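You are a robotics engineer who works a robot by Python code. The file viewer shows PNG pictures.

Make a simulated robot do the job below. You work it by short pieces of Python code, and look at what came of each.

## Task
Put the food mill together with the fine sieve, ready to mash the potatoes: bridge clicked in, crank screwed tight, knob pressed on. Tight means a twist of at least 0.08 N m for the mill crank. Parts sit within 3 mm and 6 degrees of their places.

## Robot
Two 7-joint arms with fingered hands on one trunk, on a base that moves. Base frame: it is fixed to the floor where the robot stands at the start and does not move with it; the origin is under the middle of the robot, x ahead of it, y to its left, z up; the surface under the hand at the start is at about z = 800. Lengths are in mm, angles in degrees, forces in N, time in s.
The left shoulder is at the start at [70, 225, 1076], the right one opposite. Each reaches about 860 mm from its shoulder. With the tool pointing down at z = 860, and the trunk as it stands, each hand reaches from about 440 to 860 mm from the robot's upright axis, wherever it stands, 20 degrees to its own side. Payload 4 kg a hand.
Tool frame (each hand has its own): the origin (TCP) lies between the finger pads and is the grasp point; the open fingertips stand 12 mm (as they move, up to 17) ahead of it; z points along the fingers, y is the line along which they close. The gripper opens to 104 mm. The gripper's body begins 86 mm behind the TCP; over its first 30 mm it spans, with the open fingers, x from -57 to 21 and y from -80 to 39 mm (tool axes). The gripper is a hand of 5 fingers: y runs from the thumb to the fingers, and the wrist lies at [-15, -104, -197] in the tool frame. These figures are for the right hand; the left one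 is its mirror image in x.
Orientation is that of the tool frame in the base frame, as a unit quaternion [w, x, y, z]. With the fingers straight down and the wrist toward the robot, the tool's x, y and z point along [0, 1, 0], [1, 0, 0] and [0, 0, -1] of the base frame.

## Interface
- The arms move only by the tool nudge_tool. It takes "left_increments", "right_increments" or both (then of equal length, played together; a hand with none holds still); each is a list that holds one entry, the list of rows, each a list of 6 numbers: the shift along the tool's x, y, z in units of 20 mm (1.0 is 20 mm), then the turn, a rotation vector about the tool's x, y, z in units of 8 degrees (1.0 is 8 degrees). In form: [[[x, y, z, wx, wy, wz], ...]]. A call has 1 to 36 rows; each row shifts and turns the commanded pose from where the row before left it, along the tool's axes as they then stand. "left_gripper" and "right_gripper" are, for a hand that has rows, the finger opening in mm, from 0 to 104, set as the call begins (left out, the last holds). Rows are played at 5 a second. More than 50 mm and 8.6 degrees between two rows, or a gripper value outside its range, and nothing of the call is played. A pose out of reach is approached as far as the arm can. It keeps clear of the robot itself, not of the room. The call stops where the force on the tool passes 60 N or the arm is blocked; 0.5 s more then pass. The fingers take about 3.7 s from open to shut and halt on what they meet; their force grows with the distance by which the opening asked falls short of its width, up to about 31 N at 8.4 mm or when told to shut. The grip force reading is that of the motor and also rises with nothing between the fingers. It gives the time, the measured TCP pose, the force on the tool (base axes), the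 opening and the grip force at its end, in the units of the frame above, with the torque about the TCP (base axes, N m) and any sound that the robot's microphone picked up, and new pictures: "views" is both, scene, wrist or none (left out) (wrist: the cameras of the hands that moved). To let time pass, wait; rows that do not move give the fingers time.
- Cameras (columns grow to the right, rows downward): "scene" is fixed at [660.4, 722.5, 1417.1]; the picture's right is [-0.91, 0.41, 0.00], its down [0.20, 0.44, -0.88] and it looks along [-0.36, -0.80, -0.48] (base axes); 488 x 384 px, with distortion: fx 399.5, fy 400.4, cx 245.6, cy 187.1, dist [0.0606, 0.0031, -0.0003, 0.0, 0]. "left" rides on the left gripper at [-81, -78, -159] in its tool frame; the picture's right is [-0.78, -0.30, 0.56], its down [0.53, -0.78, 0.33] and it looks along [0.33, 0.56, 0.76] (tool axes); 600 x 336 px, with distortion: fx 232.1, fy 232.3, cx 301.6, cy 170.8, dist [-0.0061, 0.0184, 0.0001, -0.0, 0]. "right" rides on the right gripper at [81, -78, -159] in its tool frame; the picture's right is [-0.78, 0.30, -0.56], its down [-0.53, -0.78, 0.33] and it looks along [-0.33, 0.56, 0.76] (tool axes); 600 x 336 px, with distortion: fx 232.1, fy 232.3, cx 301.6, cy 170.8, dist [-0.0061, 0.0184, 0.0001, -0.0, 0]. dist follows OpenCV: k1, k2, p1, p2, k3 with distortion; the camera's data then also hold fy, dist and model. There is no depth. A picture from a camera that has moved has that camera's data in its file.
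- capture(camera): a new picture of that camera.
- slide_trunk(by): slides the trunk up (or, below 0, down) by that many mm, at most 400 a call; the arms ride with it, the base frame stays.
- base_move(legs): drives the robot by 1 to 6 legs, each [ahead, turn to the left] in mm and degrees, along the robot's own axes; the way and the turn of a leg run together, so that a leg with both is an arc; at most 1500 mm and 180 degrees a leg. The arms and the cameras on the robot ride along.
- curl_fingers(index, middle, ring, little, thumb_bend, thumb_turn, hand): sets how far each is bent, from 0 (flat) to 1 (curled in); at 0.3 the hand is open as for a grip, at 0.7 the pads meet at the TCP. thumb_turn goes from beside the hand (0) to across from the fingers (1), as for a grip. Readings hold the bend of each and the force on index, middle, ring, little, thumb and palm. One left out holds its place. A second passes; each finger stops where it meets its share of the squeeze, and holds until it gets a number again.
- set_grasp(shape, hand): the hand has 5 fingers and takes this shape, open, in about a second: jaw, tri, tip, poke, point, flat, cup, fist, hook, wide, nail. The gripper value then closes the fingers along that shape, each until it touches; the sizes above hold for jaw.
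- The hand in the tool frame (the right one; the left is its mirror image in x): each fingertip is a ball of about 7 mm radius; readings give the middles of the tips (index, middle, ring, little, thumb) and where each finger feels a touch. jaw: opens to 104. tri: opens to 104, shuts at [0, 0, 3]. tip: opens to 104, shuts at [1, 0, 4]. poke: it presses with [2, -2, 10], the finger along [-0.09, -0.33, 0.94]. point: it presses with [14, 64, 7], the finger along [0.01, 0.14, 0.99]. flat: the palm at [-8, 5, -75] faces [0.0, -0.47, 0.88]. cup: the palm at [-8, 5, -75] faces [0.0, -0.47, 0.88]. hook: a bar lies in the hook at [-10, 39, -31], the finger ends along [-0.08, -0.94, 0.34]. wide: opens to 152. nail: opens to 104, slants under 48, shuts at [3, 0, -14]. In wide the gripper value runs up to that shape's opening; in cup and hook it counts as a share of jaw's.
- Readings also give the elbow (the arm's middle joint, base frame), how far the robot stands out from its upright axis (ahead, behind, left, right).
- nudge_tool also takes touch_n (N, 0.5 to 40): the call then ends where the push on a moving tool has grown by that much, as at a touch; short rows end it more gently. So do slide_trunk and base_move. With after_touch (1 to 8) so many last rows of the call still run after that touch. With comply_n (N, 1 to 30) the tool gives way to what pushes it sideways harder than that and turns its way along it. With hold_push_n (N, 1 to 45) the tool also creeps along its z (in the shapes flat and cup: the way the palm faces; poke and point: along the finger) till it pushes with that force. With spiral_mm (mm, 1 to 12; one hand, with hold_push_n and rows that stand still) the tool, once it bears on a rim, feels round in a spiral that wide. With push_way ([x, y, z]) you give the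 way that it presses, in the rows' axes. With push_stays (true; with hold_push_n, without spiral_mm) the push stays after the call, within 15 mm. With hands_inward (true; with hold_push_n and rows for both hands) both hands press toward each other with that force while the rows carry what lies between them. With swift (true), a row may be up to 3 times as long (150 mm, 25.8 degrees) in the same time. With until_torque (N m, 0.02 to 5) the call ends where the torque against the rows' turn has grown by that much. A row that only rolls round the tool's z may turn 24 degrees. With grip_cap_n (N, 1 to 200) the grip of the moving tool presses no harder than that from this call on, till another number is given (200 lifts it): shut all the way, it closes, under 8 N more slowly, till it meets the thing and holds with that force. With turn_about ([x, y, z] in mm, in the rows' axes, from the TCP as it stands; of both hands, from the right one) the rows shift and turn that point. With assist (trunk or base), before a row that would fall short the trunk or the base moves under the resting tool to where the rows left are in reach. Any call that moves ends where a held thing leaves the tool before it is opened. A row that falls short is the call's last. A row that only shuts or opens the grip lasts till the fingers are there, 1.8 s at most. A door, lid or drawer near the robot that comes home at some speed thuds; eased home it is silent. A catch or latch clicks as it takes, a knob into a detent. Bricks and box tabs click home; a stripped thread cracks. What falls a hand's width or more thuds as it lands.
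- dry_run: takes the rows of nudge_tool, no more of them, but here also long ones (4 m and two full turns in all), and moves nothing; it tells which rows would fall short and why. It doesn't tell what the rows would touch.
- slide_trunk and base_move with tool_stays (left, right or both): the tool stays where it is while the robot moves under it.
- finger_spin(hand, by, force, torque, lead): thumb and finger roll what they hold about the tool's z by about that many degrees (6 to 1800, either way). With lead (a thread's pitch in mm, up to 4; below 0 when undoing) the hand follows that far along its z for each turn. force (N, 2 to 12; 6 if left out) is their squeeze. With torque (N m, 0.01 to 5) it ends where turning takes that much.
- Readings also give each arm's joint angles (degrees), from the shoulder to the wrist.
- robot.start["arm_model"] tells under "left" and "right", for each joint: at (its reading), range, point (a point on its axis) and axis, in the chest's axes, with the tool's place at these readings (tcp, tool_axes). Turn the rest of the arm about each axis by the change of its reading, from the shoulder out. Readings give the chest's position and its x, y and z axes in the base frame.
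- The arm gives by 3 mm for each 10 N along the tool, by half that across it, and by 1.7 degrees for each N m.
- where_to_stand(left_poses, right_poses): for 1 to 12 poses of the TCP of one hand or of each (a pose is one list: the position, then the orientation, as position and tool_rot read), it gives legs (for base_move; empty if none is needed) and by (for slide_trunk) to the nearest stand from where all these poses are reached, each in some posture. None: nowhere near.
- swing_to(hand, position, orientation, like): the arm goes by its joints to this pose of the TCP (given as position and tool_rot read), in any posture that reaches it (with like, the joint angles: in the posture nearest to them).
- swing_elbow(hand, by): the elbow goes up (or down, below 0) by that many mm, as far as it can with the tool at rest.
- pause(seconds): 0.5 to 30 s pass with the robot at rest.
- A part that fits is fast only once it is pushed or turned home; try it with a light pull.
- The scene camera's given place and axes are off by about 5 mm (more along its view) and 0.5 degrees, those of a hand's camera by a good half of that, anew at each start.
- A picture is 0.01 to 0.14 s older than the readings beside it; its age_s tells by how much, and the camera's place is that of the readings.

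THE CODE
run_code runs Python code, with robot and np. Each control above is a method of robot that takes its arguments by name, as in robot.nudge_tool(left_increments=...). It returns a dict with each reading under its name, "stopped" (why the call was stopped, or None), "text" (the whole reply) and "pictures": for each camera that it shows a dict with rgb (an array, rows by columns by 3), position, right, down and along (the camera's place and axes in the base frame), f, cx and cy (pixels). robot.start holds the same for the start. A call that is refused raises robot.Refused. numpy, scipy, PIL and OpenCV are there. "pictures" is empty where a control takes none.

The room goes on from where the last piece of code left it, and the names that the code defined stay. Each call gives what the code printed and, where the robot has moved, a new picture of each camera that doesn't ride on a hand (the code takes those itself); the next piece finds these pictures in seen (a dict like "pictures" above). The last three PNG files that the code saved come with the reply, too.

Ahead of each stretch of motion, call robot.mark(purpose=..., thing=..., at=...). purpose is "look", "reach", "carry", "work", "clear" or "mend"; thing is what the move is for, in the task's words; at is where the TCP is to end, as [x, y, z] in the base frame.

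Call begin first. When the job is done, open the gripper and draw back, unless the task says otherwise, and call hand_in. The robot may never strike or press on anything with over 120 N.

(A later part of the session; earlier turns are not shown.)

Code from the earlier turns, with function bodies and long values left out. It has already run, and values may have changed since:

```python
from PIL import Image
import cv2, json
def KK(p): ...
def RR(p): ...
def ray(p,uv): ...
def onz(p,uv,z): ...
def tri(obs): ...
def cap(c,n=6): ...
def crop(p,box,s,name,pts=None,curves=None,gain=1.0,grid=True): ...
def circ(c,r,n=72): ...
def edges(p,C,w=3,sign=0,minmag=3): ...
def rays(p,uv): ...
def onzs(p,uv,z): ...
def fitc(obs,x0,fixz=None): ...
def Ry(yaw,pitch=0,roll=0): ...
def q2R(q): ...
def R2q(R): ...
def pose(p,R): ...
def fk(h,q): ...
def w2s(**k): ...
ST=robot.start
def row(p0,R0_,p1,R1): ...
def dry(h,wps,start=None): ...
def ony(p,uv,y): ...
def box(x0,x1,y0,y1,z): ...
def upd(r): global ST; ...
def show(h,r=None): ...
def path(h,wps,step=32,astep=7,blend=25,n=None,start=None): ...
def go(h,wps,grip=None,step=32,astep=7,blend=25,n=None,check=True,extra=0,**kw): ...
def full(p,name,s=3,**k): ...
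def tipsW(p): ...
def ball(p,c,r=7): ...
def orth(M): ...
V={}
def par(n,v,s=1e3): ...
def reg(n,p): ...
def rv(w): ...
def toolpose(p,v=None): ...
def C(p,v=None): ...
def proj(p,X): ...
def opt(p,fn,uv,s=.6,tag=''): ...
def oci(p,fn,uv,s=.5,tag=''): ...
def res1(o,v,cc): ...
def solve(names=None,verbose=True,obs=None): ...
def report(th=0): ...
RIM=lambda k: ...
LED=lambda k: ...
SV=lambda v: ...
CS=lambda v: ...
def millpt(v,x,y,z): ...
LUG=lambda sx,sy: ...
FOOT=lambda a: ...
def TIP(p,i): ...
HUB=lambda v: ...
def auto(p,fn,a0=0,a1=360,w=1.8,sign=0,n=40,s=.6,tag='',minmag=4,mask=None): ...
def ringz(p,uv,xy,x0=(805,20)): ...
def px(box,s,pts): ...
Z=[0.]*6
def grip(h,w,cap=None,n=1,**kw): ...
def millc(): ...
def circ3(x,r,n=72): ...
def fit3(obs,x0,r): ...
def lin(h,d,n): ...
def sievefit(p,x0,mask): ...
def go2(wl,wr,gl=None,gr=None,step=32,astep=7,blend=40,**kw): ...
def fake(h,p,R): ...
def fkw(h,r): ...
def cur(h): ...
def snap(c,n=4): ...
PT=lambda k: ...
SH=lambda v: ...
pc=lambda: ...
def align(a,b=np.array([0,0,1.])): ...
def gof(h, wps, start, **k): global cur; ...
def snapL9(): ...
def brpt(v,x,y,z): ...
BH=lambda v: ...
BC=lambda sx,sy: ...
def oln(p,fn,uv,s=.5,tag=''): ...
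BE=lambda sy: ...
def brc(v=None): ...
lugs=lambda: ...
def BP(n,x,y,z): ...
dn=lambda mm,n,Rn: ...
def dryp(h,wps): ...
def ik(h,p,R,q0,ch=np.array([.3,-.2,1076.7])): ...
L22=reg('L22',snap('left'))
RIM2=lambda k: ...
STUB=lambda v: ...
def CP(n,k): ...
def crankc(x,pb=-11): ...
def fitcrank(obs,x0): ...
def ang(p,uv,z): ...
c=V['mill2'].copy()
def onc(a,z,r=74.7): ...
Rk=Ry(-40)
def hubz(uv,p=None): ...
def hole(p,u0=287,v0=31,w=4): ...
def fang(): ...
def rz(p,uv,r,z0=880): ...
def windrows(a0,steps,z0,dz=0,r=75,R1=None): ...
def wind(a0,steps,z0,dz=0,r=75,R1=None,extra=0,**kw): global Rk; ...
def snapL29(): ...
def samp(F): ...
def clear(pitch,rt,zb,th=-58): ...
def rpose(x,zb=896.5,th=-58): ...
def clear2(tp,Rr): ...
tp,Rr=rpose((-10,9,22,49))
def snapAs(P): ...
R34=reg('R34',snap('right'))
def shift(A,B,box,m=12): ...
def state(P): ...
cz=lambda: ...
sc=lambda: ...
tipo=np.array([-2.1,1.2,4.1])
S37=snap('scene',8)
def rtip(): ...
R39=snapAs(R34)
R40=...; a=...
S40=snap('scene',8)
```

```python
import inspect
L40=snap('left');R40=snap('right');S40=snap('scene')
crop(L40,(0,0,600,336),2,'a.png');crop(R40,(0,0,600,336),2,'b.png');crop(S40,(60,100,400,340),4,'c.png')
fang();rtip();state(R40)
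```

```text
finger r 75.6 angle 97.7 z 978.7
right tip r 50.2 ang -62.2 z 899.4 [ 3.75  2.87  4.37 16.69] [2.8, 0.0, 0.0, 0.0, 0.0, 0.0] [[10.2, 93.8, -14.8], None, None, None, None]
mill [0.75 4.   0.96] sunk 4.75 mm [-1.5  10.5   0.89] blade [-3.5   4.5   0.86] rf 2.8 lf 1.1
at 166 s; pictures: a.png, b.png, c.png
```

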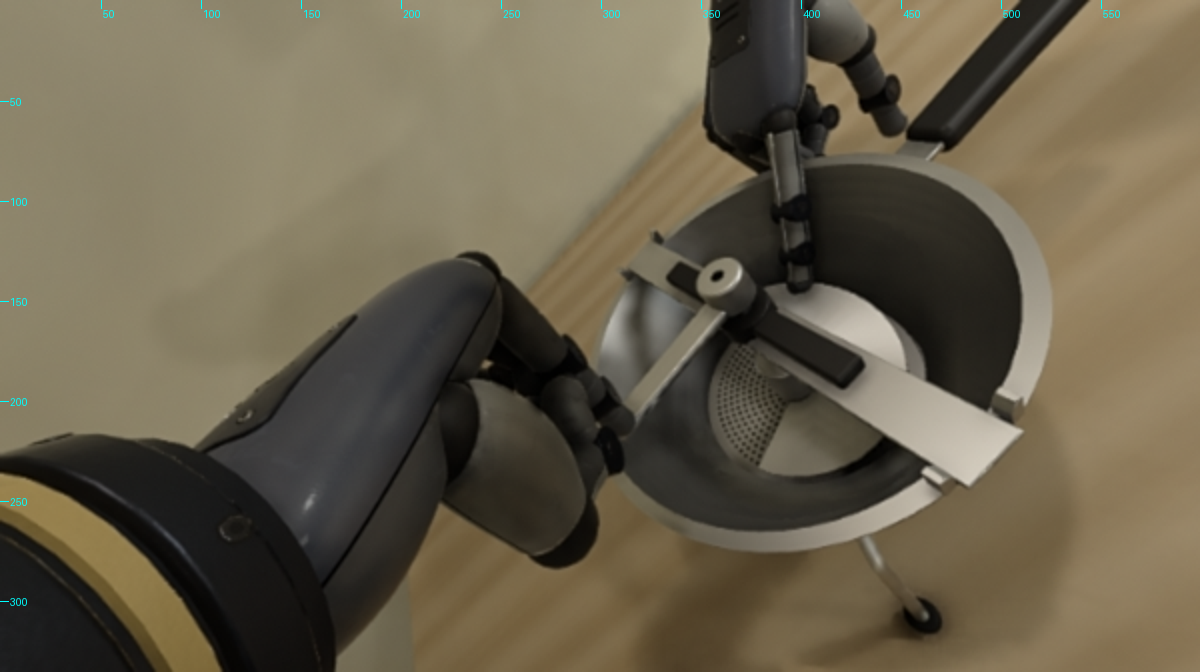

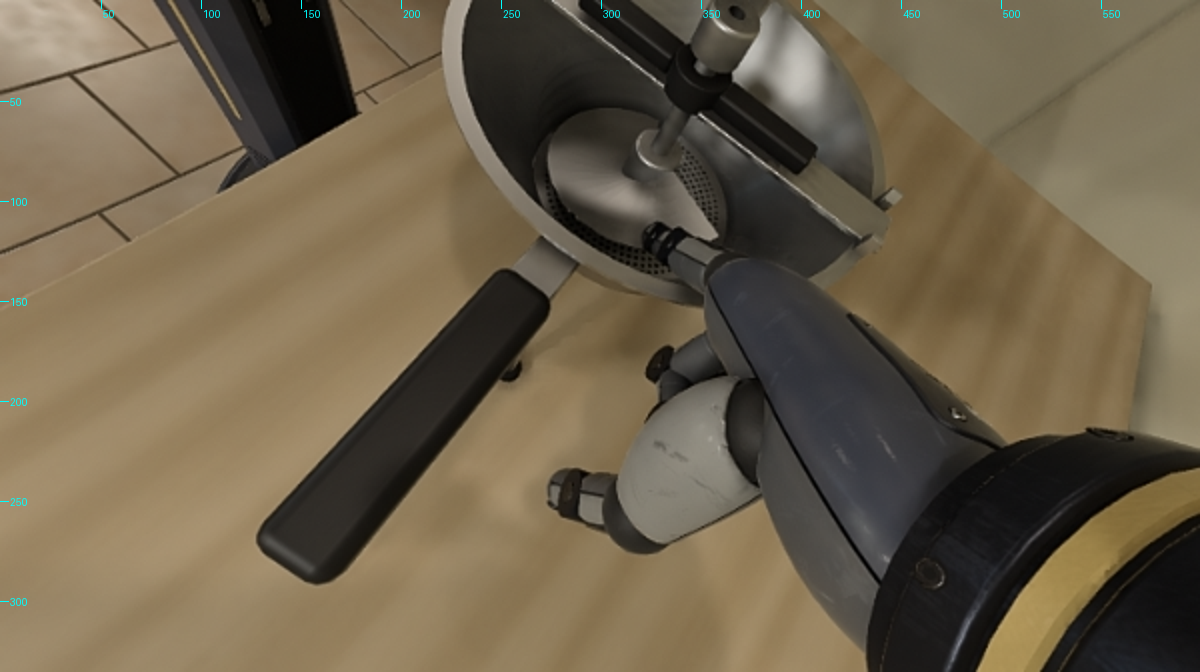

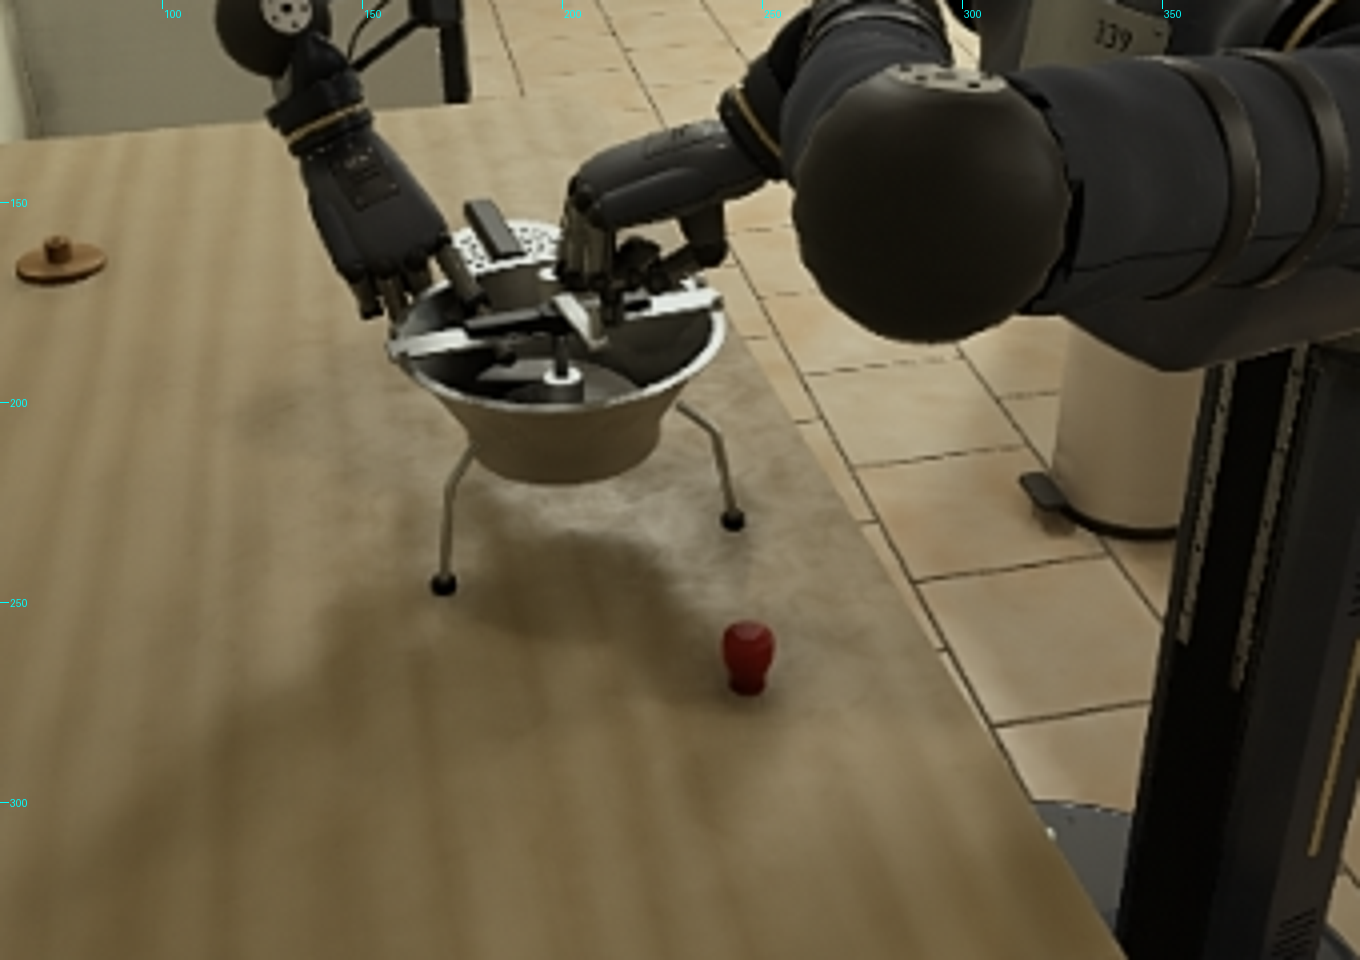

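```python
def shift2(A,B,box,m=5,k=10):
    x0,y0,x1,y1=box;g=lambda P,b:cv2.resize(P['rgb'][b[1]:b[3],b[0]:b[2]],None,fx=k,fy=k,interpolation=cv2.INTER_CUBIC)
    a_=g(A,(x0-2,y0-2,x1+2,y1+2))[2*k:-2*k,2*k:-2*k];b_=g(B,(x0-m,y0-m,x1+m,y1+m))
    s=cv2.matchTemplate(b_,a_,cv2.TM_CCOEFF_NORMED);j,i=np.unravel_index(s.argmax(),s.shape);return np.array([i/k-m,j/k-m,s.max()])
BX={'foot27':(165,240,176,251),'foot147':(237,224,248,235),'rimL':(154,182,166,194),'rimF':(190,196,215,204),'knob':(237,252,256,276),'handle':(173,147,190,160)}
for nm in ['S29','S31','S34','S36','S37']:
    print(nm,{k:shift2(globals()[nm],S40,b).round(2).tolist() for k,b in BX.items()})
a=crop(S37,(140,140,270,260),6,'a.png');b=crop(S40,(140,140,270,260),6,'a.png')
im=Image.new('RGB',(a.width*2,a.height));im.paste(a,(0,0));im.paste(b,(a.width,0));im.save('a.png')
crop(L40,(410,250,500,336),8,'b.png',gain=1.5)
```

```text
S29 {'foot27': [0.0, -0.1, 0.99], 'foot147': [-0.1, -0.1, 0.96], 'rimL': [-0.6, 0.2, 0.52], 'rimF': [-0.1, 0.1, 0.8], 'knob': [0.0, 0.2, 0.9], 'handle': [-0.2, -5.0, 0.3]}
S31 {'foot27': [-0.1, -0.1, 0.99], 'foot147': [-0.1, 0.0, 1.0], 'rimL': [0.3, 0.0, 0.83], 'rimF': [-0.1, 0.1, 0.81], 'knob': [-0.1, 0.1, 0.99], 'handle': [-0.4, -5.0, 0.3]}
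S34 {'foot27': [0.0, -0.1, 1.0], 'foot147': [-0.1, 0.0, 1.0], 'rimL': [-0.1, 0.0, 0.95], 'rimF': [-0.1, 0.0, 0.91], 'knob': [-0.1, 0.1, 0.99], 'handle': [-0.4, -5.0, 0.31]}
S36 {'foot27': [0.0, -0.1, 1.0], 'foot147': [0.0, 0.0, 1.0], 'rimL': [-0.1, 0.0, 0.95], 'rimF': [-0.2, 0.0, 0.95], 'knob': [-0.1, 0.1, 0.99], 'handle': [-1.1, -5.0, 0.3]}
S37 {'foot27': [0.0, 0.0, 1.0], 'foot147': [-0.1, 0.0, 1.0], 'rimL': [0.0, 0.0, 0.98], 'rimF': [-0.1, 0.0, 0.91], 'knob': [0.0, 0.0, 0.98], 'handle': [0.0, 0.0, 1.0]}
at 166 s; pictures: a.png, b.png
```

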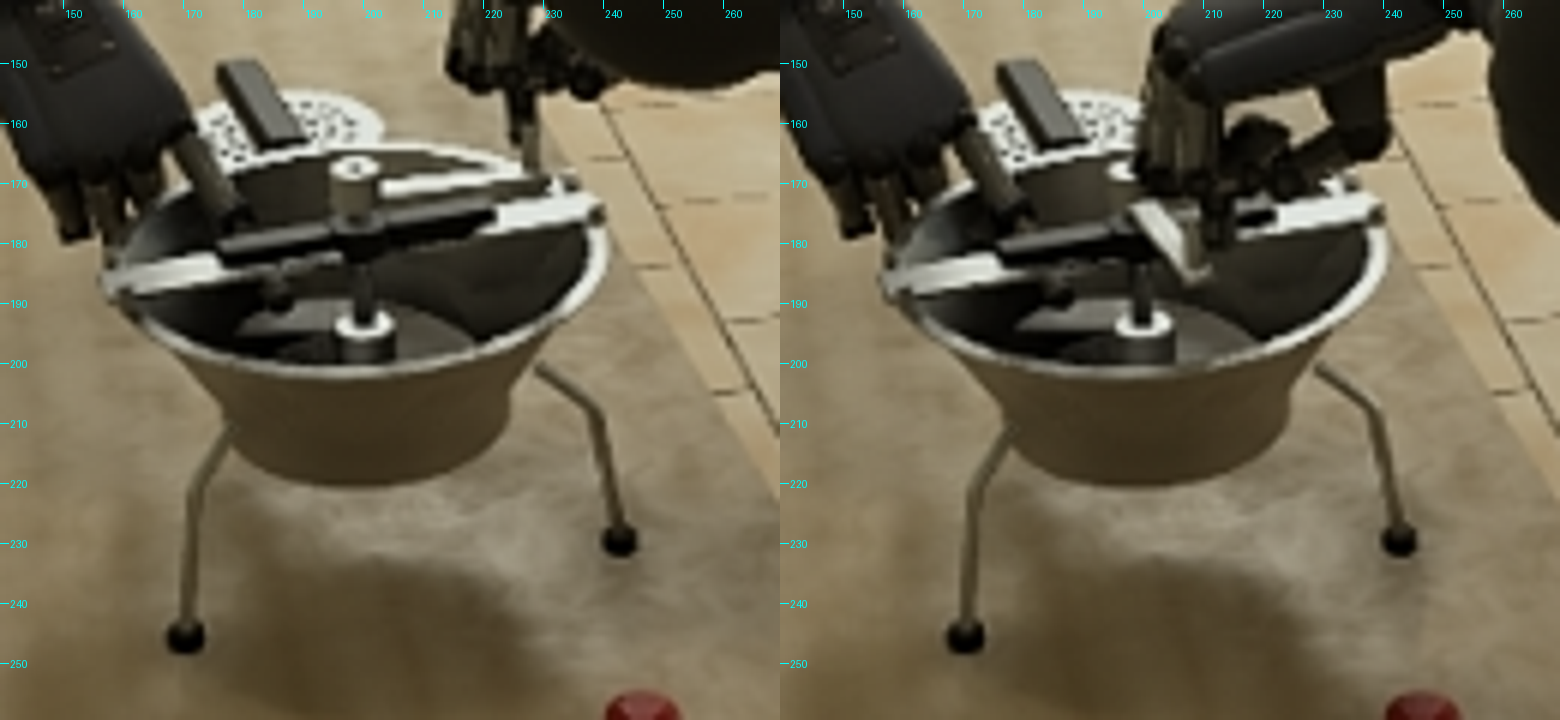

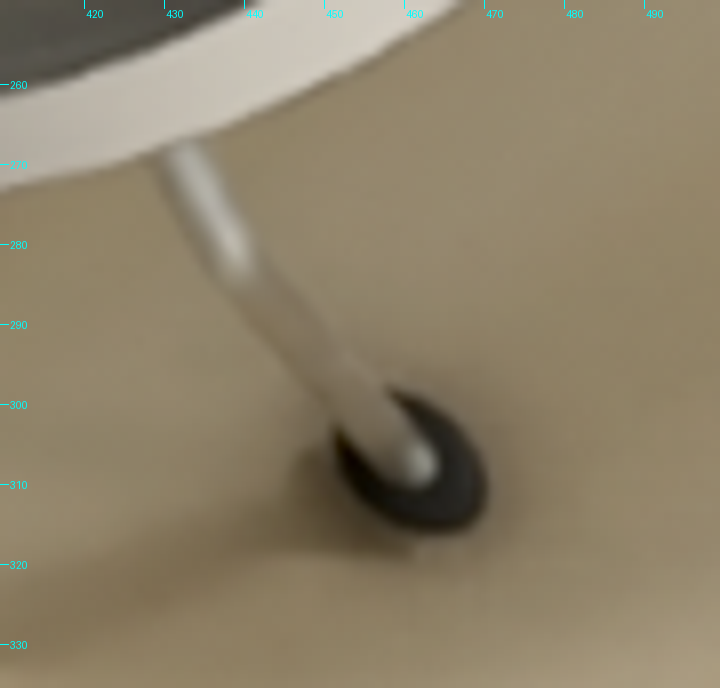

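```python
robot.mark(purpose='work',thing='mill crank',at=(onc(95.5,979,75)-Rk@tipo).tolist())
a=wind(fang(),[1.1,1.1],978.7,extra=3)
print(ST['left_finger forces'],ST['left_mean force'],ST['left_touch'],ST['right_contact_force'],ST['right_mean force'])
R41=snap('right');S41=snap('scene');L41=snap('left');state(R41);rtip()
print({k:shift2(S40,S41,b).round(2).tolist() for k,b in BX.items()})
```

```text
finger r 75.6 angle 97.7 z 978.7
left t 167.2 stop None pos [382.9, -67.0, 982.8] yaw -25.2 z [0.185, -0.092, -0.978] F [-1.4, 1.2, -0.4] T [0.0, -0.02, -0.02] w 0.3 gf 0.0 [1.5, 0.1, 0.0, 0.0, 0.0, 0.0]
   tips [[-2.2, 1.2, 3.6], [9.5, -3.9, -46.9], [24.5, -7.2, -54.7], [37.1, -8.8, -62.5], [-6.3, -3.5, -41.3]] q [98.2, 14.6, -95.0, 133.8, -135.2, 87.4, -81.8]
   extra {'left_mean force': [-1.34, 0.24, -0.79], 'left_touch': [[1.8, 8.0, 3.3], None, None, None, None], 'right_mean force': [-1.71, -0.79, 3.09], 'right_touch': [[10.8, 93.0, -15.1], None, None, None, None], "left joints allow a turn about the tool's z of": [60.0, -280.0]}
finger r 74.6 angle 96.8 z 978.8
[1.5, 0.1, 0.0, 0.0, 0.0, 0.0] [-1.34, 0.24, -0.79] [[1.8, 8.0, 3.3], None, None, None, None] [-1.7, -0.6, 2.9] [-1.71, -0.79, 3.09]
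mill [1.25 4.25 0.94] sunk 4.75 mm [-1.   10.75  0.88] blade [-3.75  5.    0.82] rf 3.1 lf 1.5
right tip r 51.8 ang -62.8 z 899.4 [ 3.58  3.03  4.56 16.84] [3.1, 0.0, 0.0, 0.0, 0.0, 0.0] [[10.8, 93.0, -15.1], None, None, None, None]
{'foot27': [0.0, 0.0, 1.0], 'foot147': [0.0, 0.0, 1.0], 'rimL': [0.0, 0.0, 0.99], 'rimF': [0.0, 0.0, 1.0], 'knob': [0.0, 0.0, 1.0], 'handle': [0.0, 0.0, 1.0]}
at 167 s; pictures: scene
```

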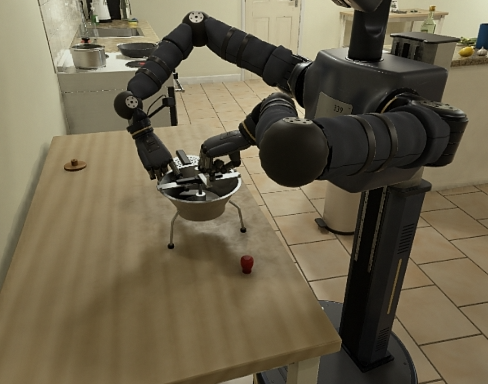

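```python
a=wind(fang(),[1.3,1.3],978.8,extra=4)
print(ST['left_finger forces'],ST['left_mean force'],ST['left_touch'],ST['right_contact_force'],ST['right_mean force'])
R42=snap('right');S42=snap('scene');L42=snap('left');state(R42);rtip()
print({k:shift2(S40,S42,b).round(2).tolist() for k,b in BX.items()})
ims=[crop(P,(290,0,400,140),5,'a.png') for P in (R40,R41,R42)]
im=Image.new('RGB',(ims[0].width*3,ims[0].height))
for i,x in enumerate(ims): im.paste(x,(i*x.width,0))
im.save('a.png')
ims=[crop(P,(295,110,455,250),3,'b.png') for P in (L40,L41,L42)]
im=Image.new('RGB',(ims[0].width*3,ims[0].height))
for i,x in enumerate(ims): im.paste(x,(i*x.width,0))
im.save('b.png')
```

```text
finger r 74.6 angle 96.8 z 978.8
left t 168.5 stop None pos [387.9, -65.2, 984.3] yaw -24.7 z [0.191, -0.083, -0.978] F [-1.5, 0.7, -0.5] T [0.02, -0.05, 0.05] w 0.3 gf 0.1 [1.9, 0.1, 0.0, 0.0, 0.0, 0.0]
   tips [[-1.9, -0.8, 2.8], [9.5, -3.9, -46.9], [24.5, -7.2, -54.7], [37.1, -8.8, -62.5], [-6.3, -3.5, -41.3]] q [98.4, 14.4, -95.1, 133.2, -135.0, 87.8, -82.0]
   extra {'left_mean force': [-1.78, 0.28, -0.19], 'left_touch': [[1.3, 8.8, 1.2], None, None, None, None], 'right_mean force': [-2.18, -0.87, 3.02], 'right_touch': [[10.8, 93.8, -15.1], None, None, None, None], "left joints allow a turn about the tool's z of": [60.0, -280.0]}
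finger r 75.5 angle 93.4 z 979.7
[1.9, 0.1, 0.0, 0.0, 0.0, 0.0] [-1.78, 0.28, -0.19] [[1.3, 8.8, 1.2], None, None, None, None] [-2.2, -0.9, 2.7] [-2.18, -0.87, 3.02]
mill [1.75 4.75 0.91] sunk 4.59 mm [-0.5  11.    0.88] blade [-4.75  5.5   0.79] rf 3.4 lf 1.9
right tip r 51.2 ang -65.0 z 898.9 [ 3.74  2.93  4.41 16.65] [3.4, 0.0, 0.0, 0.1, 0.0, 0.1] [[10.8, 93.8, -15.1], None, None, None, None]
{'foot27': [0.0, 0.0, 1.0], 'foot147': [0.0, 0.0, 1.0], 'rimL': [0.0, 0.0, 0.99], 'rimF': [0.0, 0.0, 0.99], 'knob': [0.0, 0.0, 1.0], 'handle': [0.0, 0.0, 1.0]}
at 169 s; pictures: scene, a.png, b.png
```

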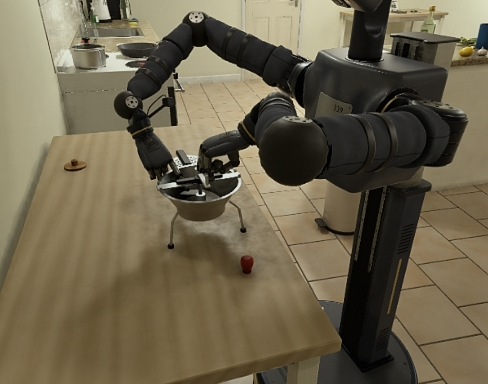

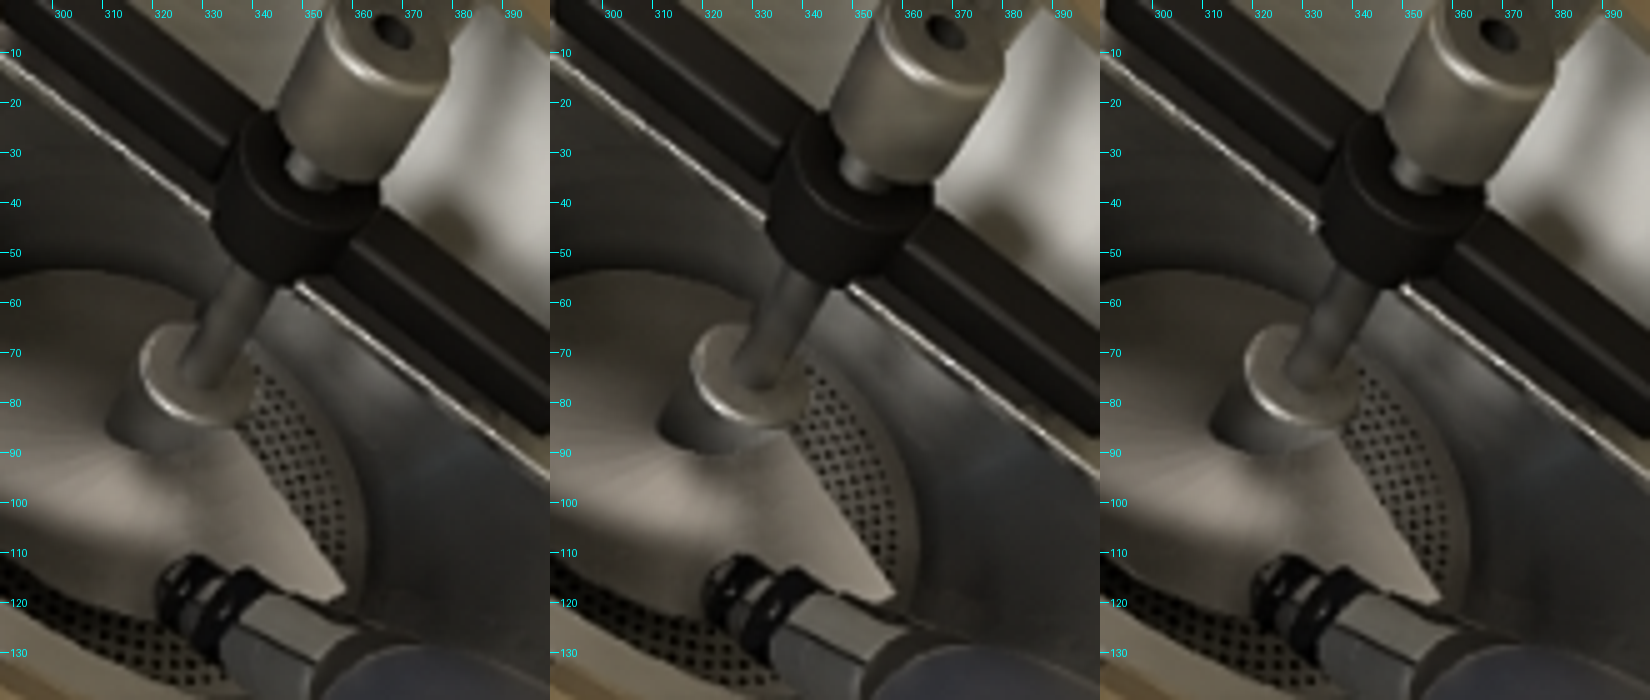

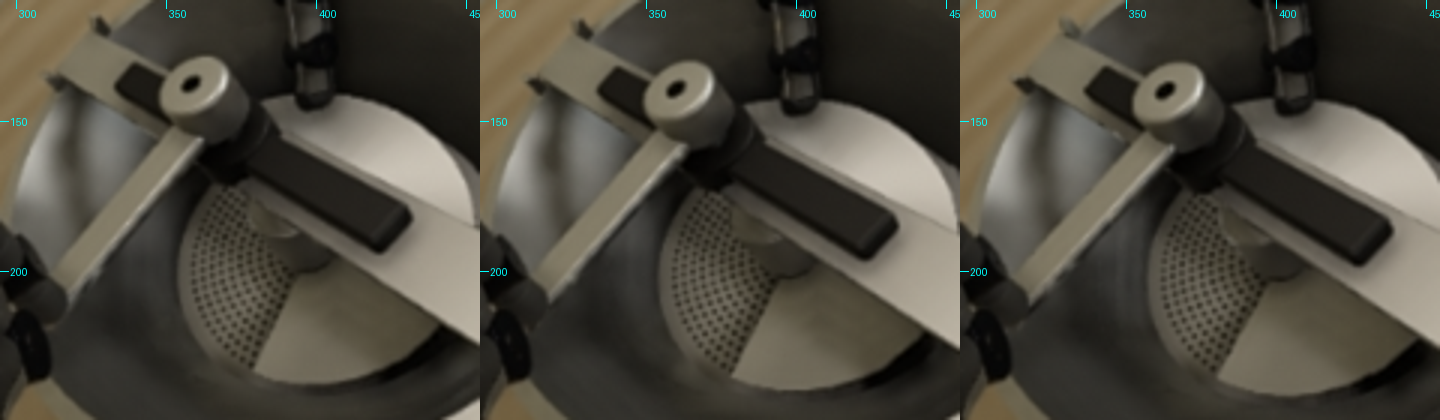

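```python
kn=np.array([355.6,65.9,820])
ims=[]
for nm in [k for k,v in list(globals().items()) if isinstance(v,dict) and v.get('cam')=='left' and k[0]=='L']:
    P=globals()[nm];q_=C(P);d=kn-q_['position']
    if d@q_['along']<=0: continue
    u,v=proj(q_,kn).ravel()
    if 20<u<580 and 20<v<316: print(nm,round(u),round(v),np.linalg.norm(d).round(),np.degrees(np.arcsin(-d[2]/np.linalg.norm(d))).round())
t,R=cur('right');print(R.round(2),R@[0,.787,.617],C(R42)['position'])
```

```text
L9 391 238 352.0 75.0
L10 391 238 351.0 75.0
L11 391 238 352.0 75.0
L12 391 238 352.0 75.0
L13 391 238 352.0 75.0
L16 391 238 352.0 75.0
L17 391 238 352.0 75.0
L18 391 238 352.0 75.0
L19 391 238 352.0 75.0
L20 403 243 418.0 78.0
L21 359 86 261.0 45.0
L22 355 63 235.0 41.0
L23 265 221 468.0 46.0
L24 252 225 452.0 45.0
[[-0.96 -0.16 -0.23]
 [-0.11  0.97 -0.2 ]
 [ 0.26 -0.17 -0.95]] [-0.27  0.64 -0.72] [ 411.2  -336.53 1079.24]
at 169 s; pictures: none, as the robot has not moved
```

```python
k0=V['kn'][:2]
cv=[circ(np.r_[k0,z],r) for z,r in [(800.5,9.5),(825,14.5),(837.5,8)]]
a=crop(C(L22),(325,35,385,95),12,'a.png',gain=1.6);b=crop(C(L22),(325,35,385,95),12,'a.png',gain=1.6,curves=cv)
im=Image.new('RGB',(a.width*2,a.height));im.paste(a,(0,0));im.paste(b,(a.width,0));im.save('a.png')
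pin=onc(27,987)
for pos,R in [((470,-345,975),Rr),((470,-345,985),Ry(95,10)),((480,-330,1000),Ry(85,15)),((509,-326,974),Ry(118,17)),((500,-300,1000),Ry(85,20)),((520,-270,990),Ry(90,15))]:
    q_=fake('right',pos,R);d=pin-q_['position']
    print(pos,q_['position'].round(),proj(q_,pin).round(),np.linalg.norm(d).round(),dryp('right',[((462,-335,962),Rr),(pos,R)])[:100])
for y in(-20,-35,-50):
    print(y,dryp('left',[((450,-95,1020),Rk),((356,66,900),Ry(y)),((356,66,828),Ry(y)),((356,66,1000),Ry(y)),((460,-110,1020),Ry(y)),((460,-110,990),Ry(y))]))
```

```text
(470, -345, 975) [ 442. -396. 1162.] [[388.  38.]] 336.0 every row is in reach
(470, -345, 985) [ 395. -403. 1157.] [[377.  48.]] 345.0 every row is in reach
(480, -330, 1000) [ 398. -359. 1175.] [[348.  24.]] 319.0 every row is in reach
(509, -326, 974) [ 453. -390. 1151.] [[425.  70.]] 325.0 every row is in reach
(500, -300, 1000) [ 419. -314. 1178.] [[335.  20.]] 282.0 every row is in reach
(520, -270, 990) [ 441. -306. 1165.] [[318.  38.]] 266.0 every row is in reach
-20 left hand would fall short: row 2, 4 (row 2: joint 4 at its end (1 is at the shoulder); short by 18.0 mm and 1.0 degrees; another posture of the arm reaches the last pose; with assist the robot looks for a place from which the rows are in reach)
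-35 left hand would fall short: row 2, 4 (row 2: joint 4 at its end (1 is at the shoulder); short by 8.0 mm and 0.0 degrees; another posture of the arm reaches the last pose; with assist the robot looks for a place from which the rows are in reach)
-50 every row is in reach
at 169 s; pictures: scene, a.png
```

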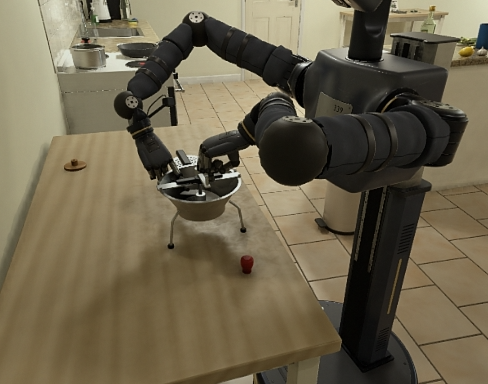

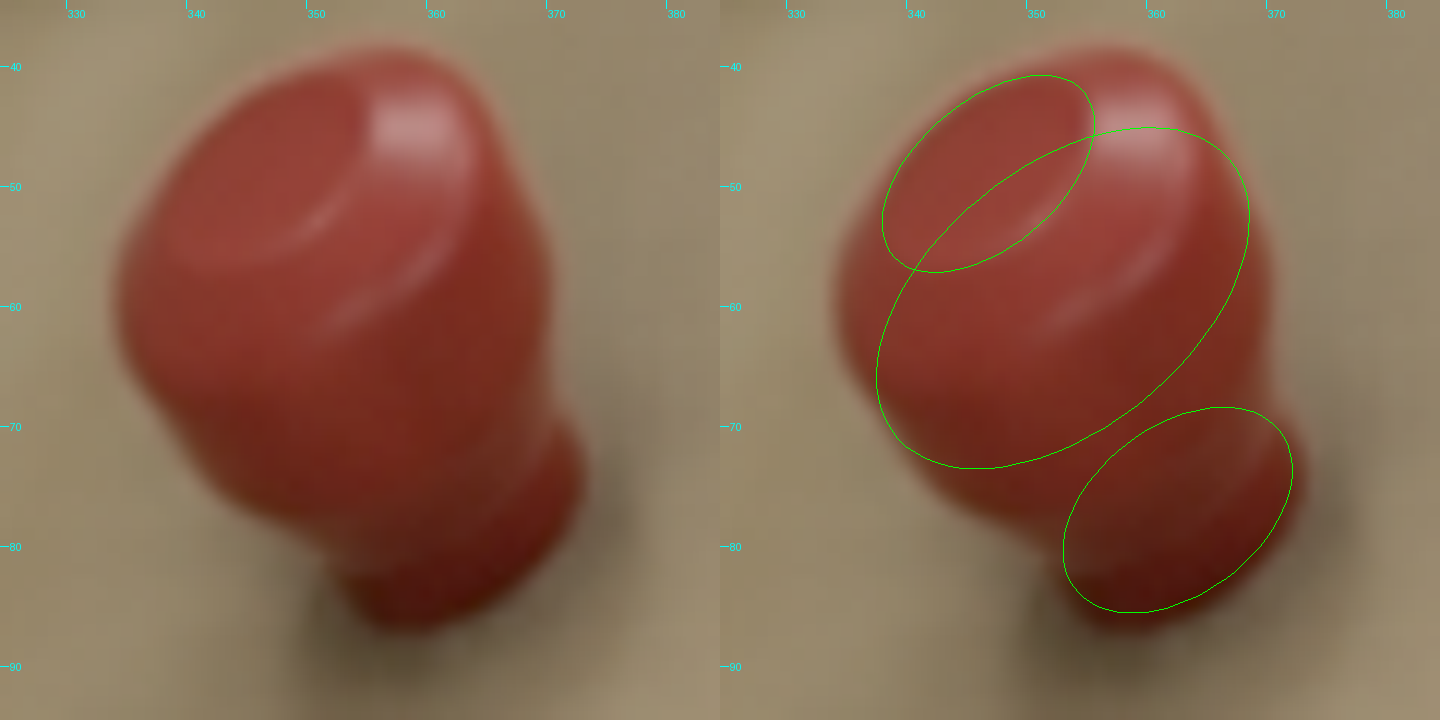

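```python
robot.mark(purpose='clear',thing='mill paddle',at=[490,-320,985])
upd(robot.curl_fingers(index=0.0,hand='right'));show('right');rtip();a0=fang();print(ST['left_finger forces'])
t,R=cur('right')
rr=path('right',[(t+[2,-5,12],Rr),(t-85*(Rr@[0,.787,.617])+[0,0,9],Rr),((490,-320,985),Ry(90,15))],step=14,astep=4,blend=12)
steps=[0,1.5,4,7,8,8,8,7,5.5,4,2.5,1.2];steps=list(np.array(steps)*(a0-37)/sum(steps))
rl=windrows(a0,steps,979,0,75)
pe=onc(37,979,75)-Rk@tipo
rl2=path('left',[(pe+[-3,5,30],Rk),((425,-40,1030),Ry(-40,-5))],step=22,astep=6,blend=20,start=(pe,Rk))
rl=rl+rl2
print(len(rr),len(rl))
n=max(len(rr),len(rl));rr=rr+[Z]*(n-len(rr));rl=rl+[Z]*(n-len(rl))
tx=robot.dry_run(left_increments=[rl],right_increments=[rr])['text'];print(tx[:300])
if tx.startswith('every') and ST['right_finger forces'][0]<1.5:
    robot.mark(purpose='work',thing='mill crank',at=[425,-40,1030])
    upd(robot.nudge_tool(left_increments=[rl],right_increments=[rr]));show('left');show('right')
    L43=reg('L43',snap('left'));R43=reg('R43',snap('right'));S43=snap('scene')
    crop(C(L43),(0,0,600,336),2,'a.png',pts=[onc(27,987)]);crop(C(R43),(0,0,600,336),2,'b.png',pts=[onc(27,987)])
    print({k:shift2(S40,S43,b).round(2).tolist() for k,b in BX.items()})
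```

```text
right t 169.8 stop None pos [438.4, -281.0, 892.7] yaw 99.0 z [-0.232, -0.202, -0.952] F [-0.5, 0.7, 2.5] T [0.28, 0.04, -0.01] w 109.4 gf 1.6 [2.8, 0.0, 0.0, 0.0, 0.0, 0.0]
   tips [[13.0, 93.5, -20.6], [-9.7, -7.4, -57.0], [-25.3, -7.2, -56.7], [-36.8, -8.2, -62.4], [-0.5, -28.5, 3.1]] q [-58.6, 132.9, 32.6, 94.8, 146.1, -63.6, -79.8]
   extra {'left_mean force': [-0.91, 0.34, -0.04], 'right_mean force': [-0.81, -0.25, 1.95], 'right_touch': [[11.0, 95.7, -16.8], None, None, None, None]}
right tip r 49.6 ang -62.4 z 899.7 [ 3.48  2.8   4.62 16.92] [2.8, 0.0, 0.0, 0.0, 0.0, 0.0] [[11.0, 95.7, -16.8], None, None, None, None]
finger r 75.6 angle 93.6 z 979.0
[0.1, 0.0, 0.0, 0.0, 0.0, 0.0]
13 18
every row is in reach
left fingertips at the last pose, as now bent (base frame): [[426.0, -43.0, 1026.0], [425.0, -28.0, 1076.0], [433.0, -13.0, 1084.0], [439.0, -2.0, 1091.0], [417.0, -40.0, 1071.0]]
right fingertips at the last pose, as now bent (base frame): [[477.0, -224.0, 980.0], [500.0, -311
at 170 s; pictures: scene
```

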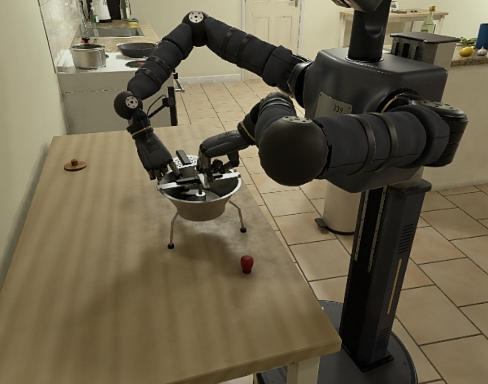

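```python
L43=snap('left');R43=snap('right')
crop(C(L43),(260,60,540,300),4,'a.png',curves=[np.array([onc(85,966,0),onc(85,966)])]);crop(C(R43),(220,0,460,180),4,'b.png')
t,R=cur('right');RF=Ry(85,-5);PF=(505,-310,968)
wr=[(t+[1,-3,12],Rr),(t-80*(Rr@[0,.787,.617])+[0,0,12],Rr),(PF,RF)]
rr=path('right',wr,step=14,astep=4.5,blend=12)
p_,R_=t.copy(),R.copy()
for x in rr:
    p_=p_+R_@(20*np.array(x[:3]));R_=R_@rv(8*np.array(x[3:]));w=p_+R_@np.array(ST['right_fingertips'][0]);print(p_.round(),np.linalg.norm(w[:2]-c).round(),w[2].round(),clear2(p_,R_).round(1))
q_=fake('right',PF,RF);print(q_['position'],proj(q_,pin),np.linalg.norm(pin-q_['position']),robot.dry_run(right_increments=[rr])['text'][:200])
```

```text
[ 439. -283.  898.] 51.0 905.0 [ 6.6  5.9  1.7 13.9]
[ 441. -288.  908.] 57.0 914.0 [10.6 13.6 -1.7 10.4]
[ 444. -296.  919.] 65.0 924.0 [11.7 25.1 -2.5  9.1]
[ 447. -304.  929.] 74.0 934.0 [11.9 37.  -1.7  9.2]
[ 451. -312.  939.] 83.0 945.0 [11.8 49.1 -0.7 10.1]
[ 454. -321.  949.] 92.0 955.0 [14.  61.8  1.2 11.2]
[ 458. -328.  959.] 100.0 964.0 [22.2 74.1  9.4 13. ]
[ 464. -329.  964.] 105.0 971.0 [29.2 81.1 14.1 15.1]
[ 472. -326.  965.] 108.0 976.0 [34.2 84.5 17.3 16.9]
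[ 480. -322.  965.] 112.0 981.0 [39.6 87.9 21.7 18.3]
[ 488. -318.  966.] 117.0 986.0 [45.5 91.4 27.1 19.8]
[ 496. -314.  967.] 123.0 991.0 [52.1 95.1 33.5 22. ]
[ 502. -311.  968.] 128.0 995.0 [57.4 97.9 39.1 24.3]
[ 505. -310.  968.] 130.0 997.0 [60.  99.2 41.9 25.7]
[ 417.61 -396.8  1120.49] [[306.75  44.49]] 319.3855321156853 every row is in reach
right fingertips at the last pose, as now bent (base frame): [[500.0, -218.0, 996.0], [514.0, -322.0, 1024.0], [529.0, -323.0, 1023.0], [540.0, -326.0, 1029.0], [503.0, -337.0, 9
at 170 s; pictures: scene, a.png, b.png
```

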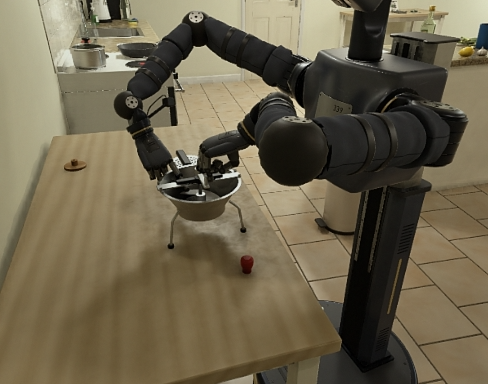

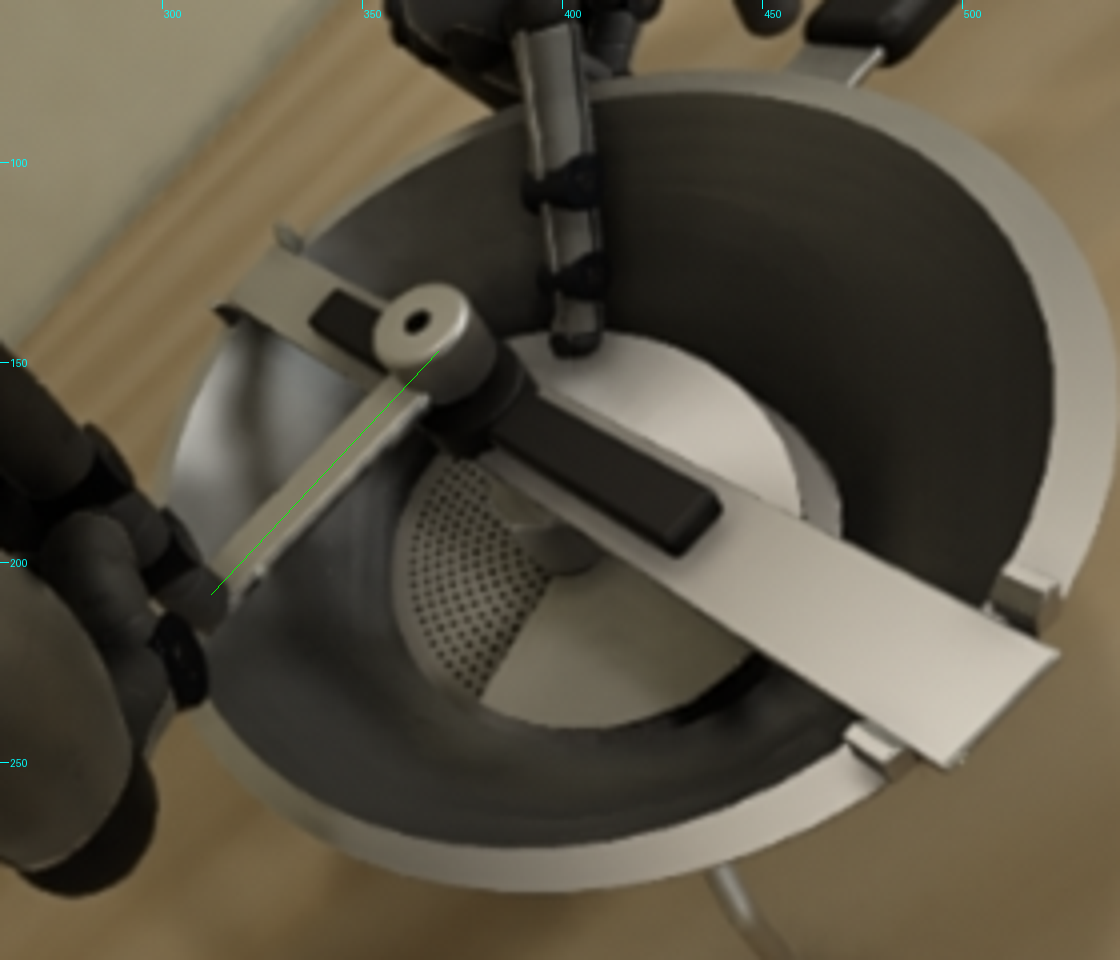

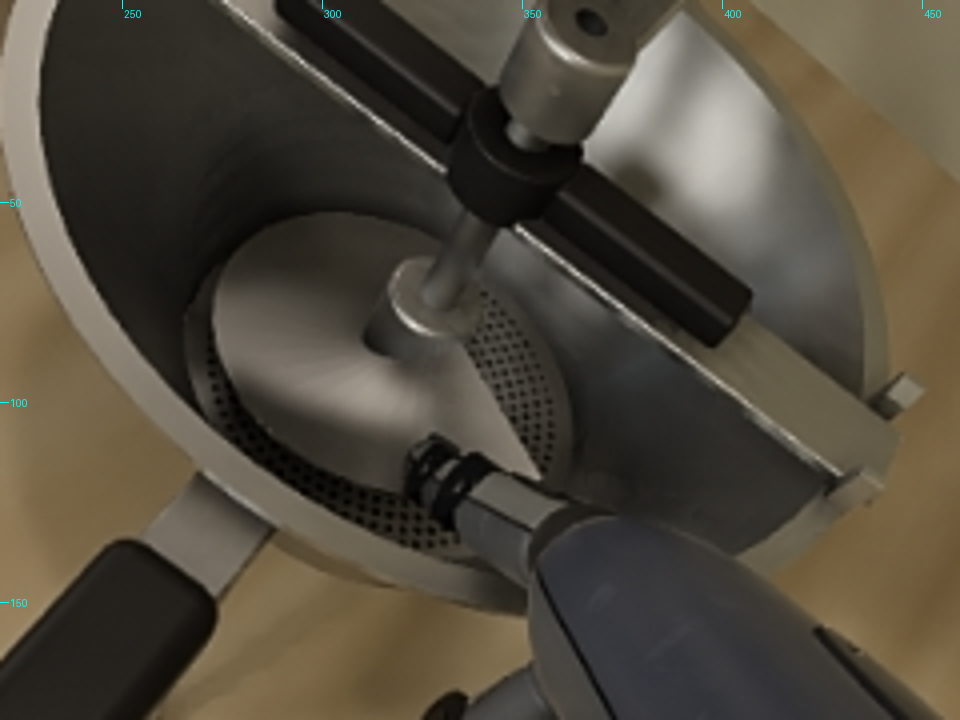

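```python
a0=fang()
steps=[0,1.,3.5,7,8,8,8,7,5.5,4,2.5,1.2];steps=list(np.array(steps)*(a0-37)/sum(steps))
rl=windrows(a0,steps,979,0,75)+rl2
n=max(len(rr),len(rl));rr=rr+[Z]*(n-len(rr));rl=rl+[Z]*(n-len(rl))
tx=robot.dry_run(left_increments=[rl],right_increments=[rr])['text'];print(tx[:30])
if tx.startswith('every'):
    robot.mark(purpose='work',thing='mill crank',at=[425,-40,1030])
    upd(robot.nudge_tool(left_increments=[rl],right_increments=[rr]));show('left');show('right')
    L44=reg('L44',snap('left'));R44=reg('R44',snap('right'));S44=snap('scene')
    crop(C(L44),(0,0,600,336),2,'a.png',pts=[onc(27,987)]);crop(C(R44),(0,0,600,336),2,'b.png',pts=[onc(27,987)])
    print({k:shift2(S40,S44,b).round(2).tolist() for k,b in BX.items()})
```

```text
finger r 75.6 angle 93.6 z 979.0
every row is in reach
left fin
left t 173.9 stop None pos [425.9, -41.4, 1029.8] yaw -40.0 z [0.068, -0.061, -0.996] F [0.3, 0.0, 0.5] T [0.01, 0.01, 0.04] w 0.3 gf 0.0 [0.0, 0.0, 0.1, 0.1, 0.0, 0.0]
   tips [[-2.7, 0.9, 2.6], [9.5, -3.9, -46.9], [24.5, -7.2, -54.7], [37.1, -8.8, -62.5], [-6.3, -3.5, -41.3]] q [102.8, 27.6, -88.7, 125.2, -114.1, 68.3, -114.6]
   extra {"left joints allow a turn about the tool's z of": [30.0, -360.0], "right joints allow a turn about the tool's z of": [70.0, -110.0]}
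right t 173.9 stop None pos [504.4, -308.7, 966.6] yaw 85.0 z [0.008, 0.08, -0.997] F [0.4, -0.2, 0.1] T [0.0, 0.0, 0.04] w 112.6 gf 0.1 [0.1, 0.0, 0.0, 0.0, 0.1, 0.0]
   tips [[11.4, 95.8, -25.6], [-9.7, -7.4, -57.0], [-25.3, -7.2, -56.7], [-36.8, -8.2, -62.4], [-0.5, -28.5, 3.1]] q [-53.3, 119.9, 38.8, 88.9, 152.4, -62.0, -84.5]
   extra {"left joints allow a turn about the tool's z of": [30.0, -360.0], "right joints allow a turn about the tool's z of": [70.0, -110.0]}
{'foot27': [0.0, 0.0, 0.98], 'foot147': [0.0, 0.0, 1.0], 'rimL': [0.0, -0.1, 0.77], 'rimF': [-0.1, -0.1, 0.6], 'knob': [0.1, 0.0, 0.98], 'handle': [0.3, 0.2, 0.48]}
at 174 s; pictures: scene, a.png, b.png
```

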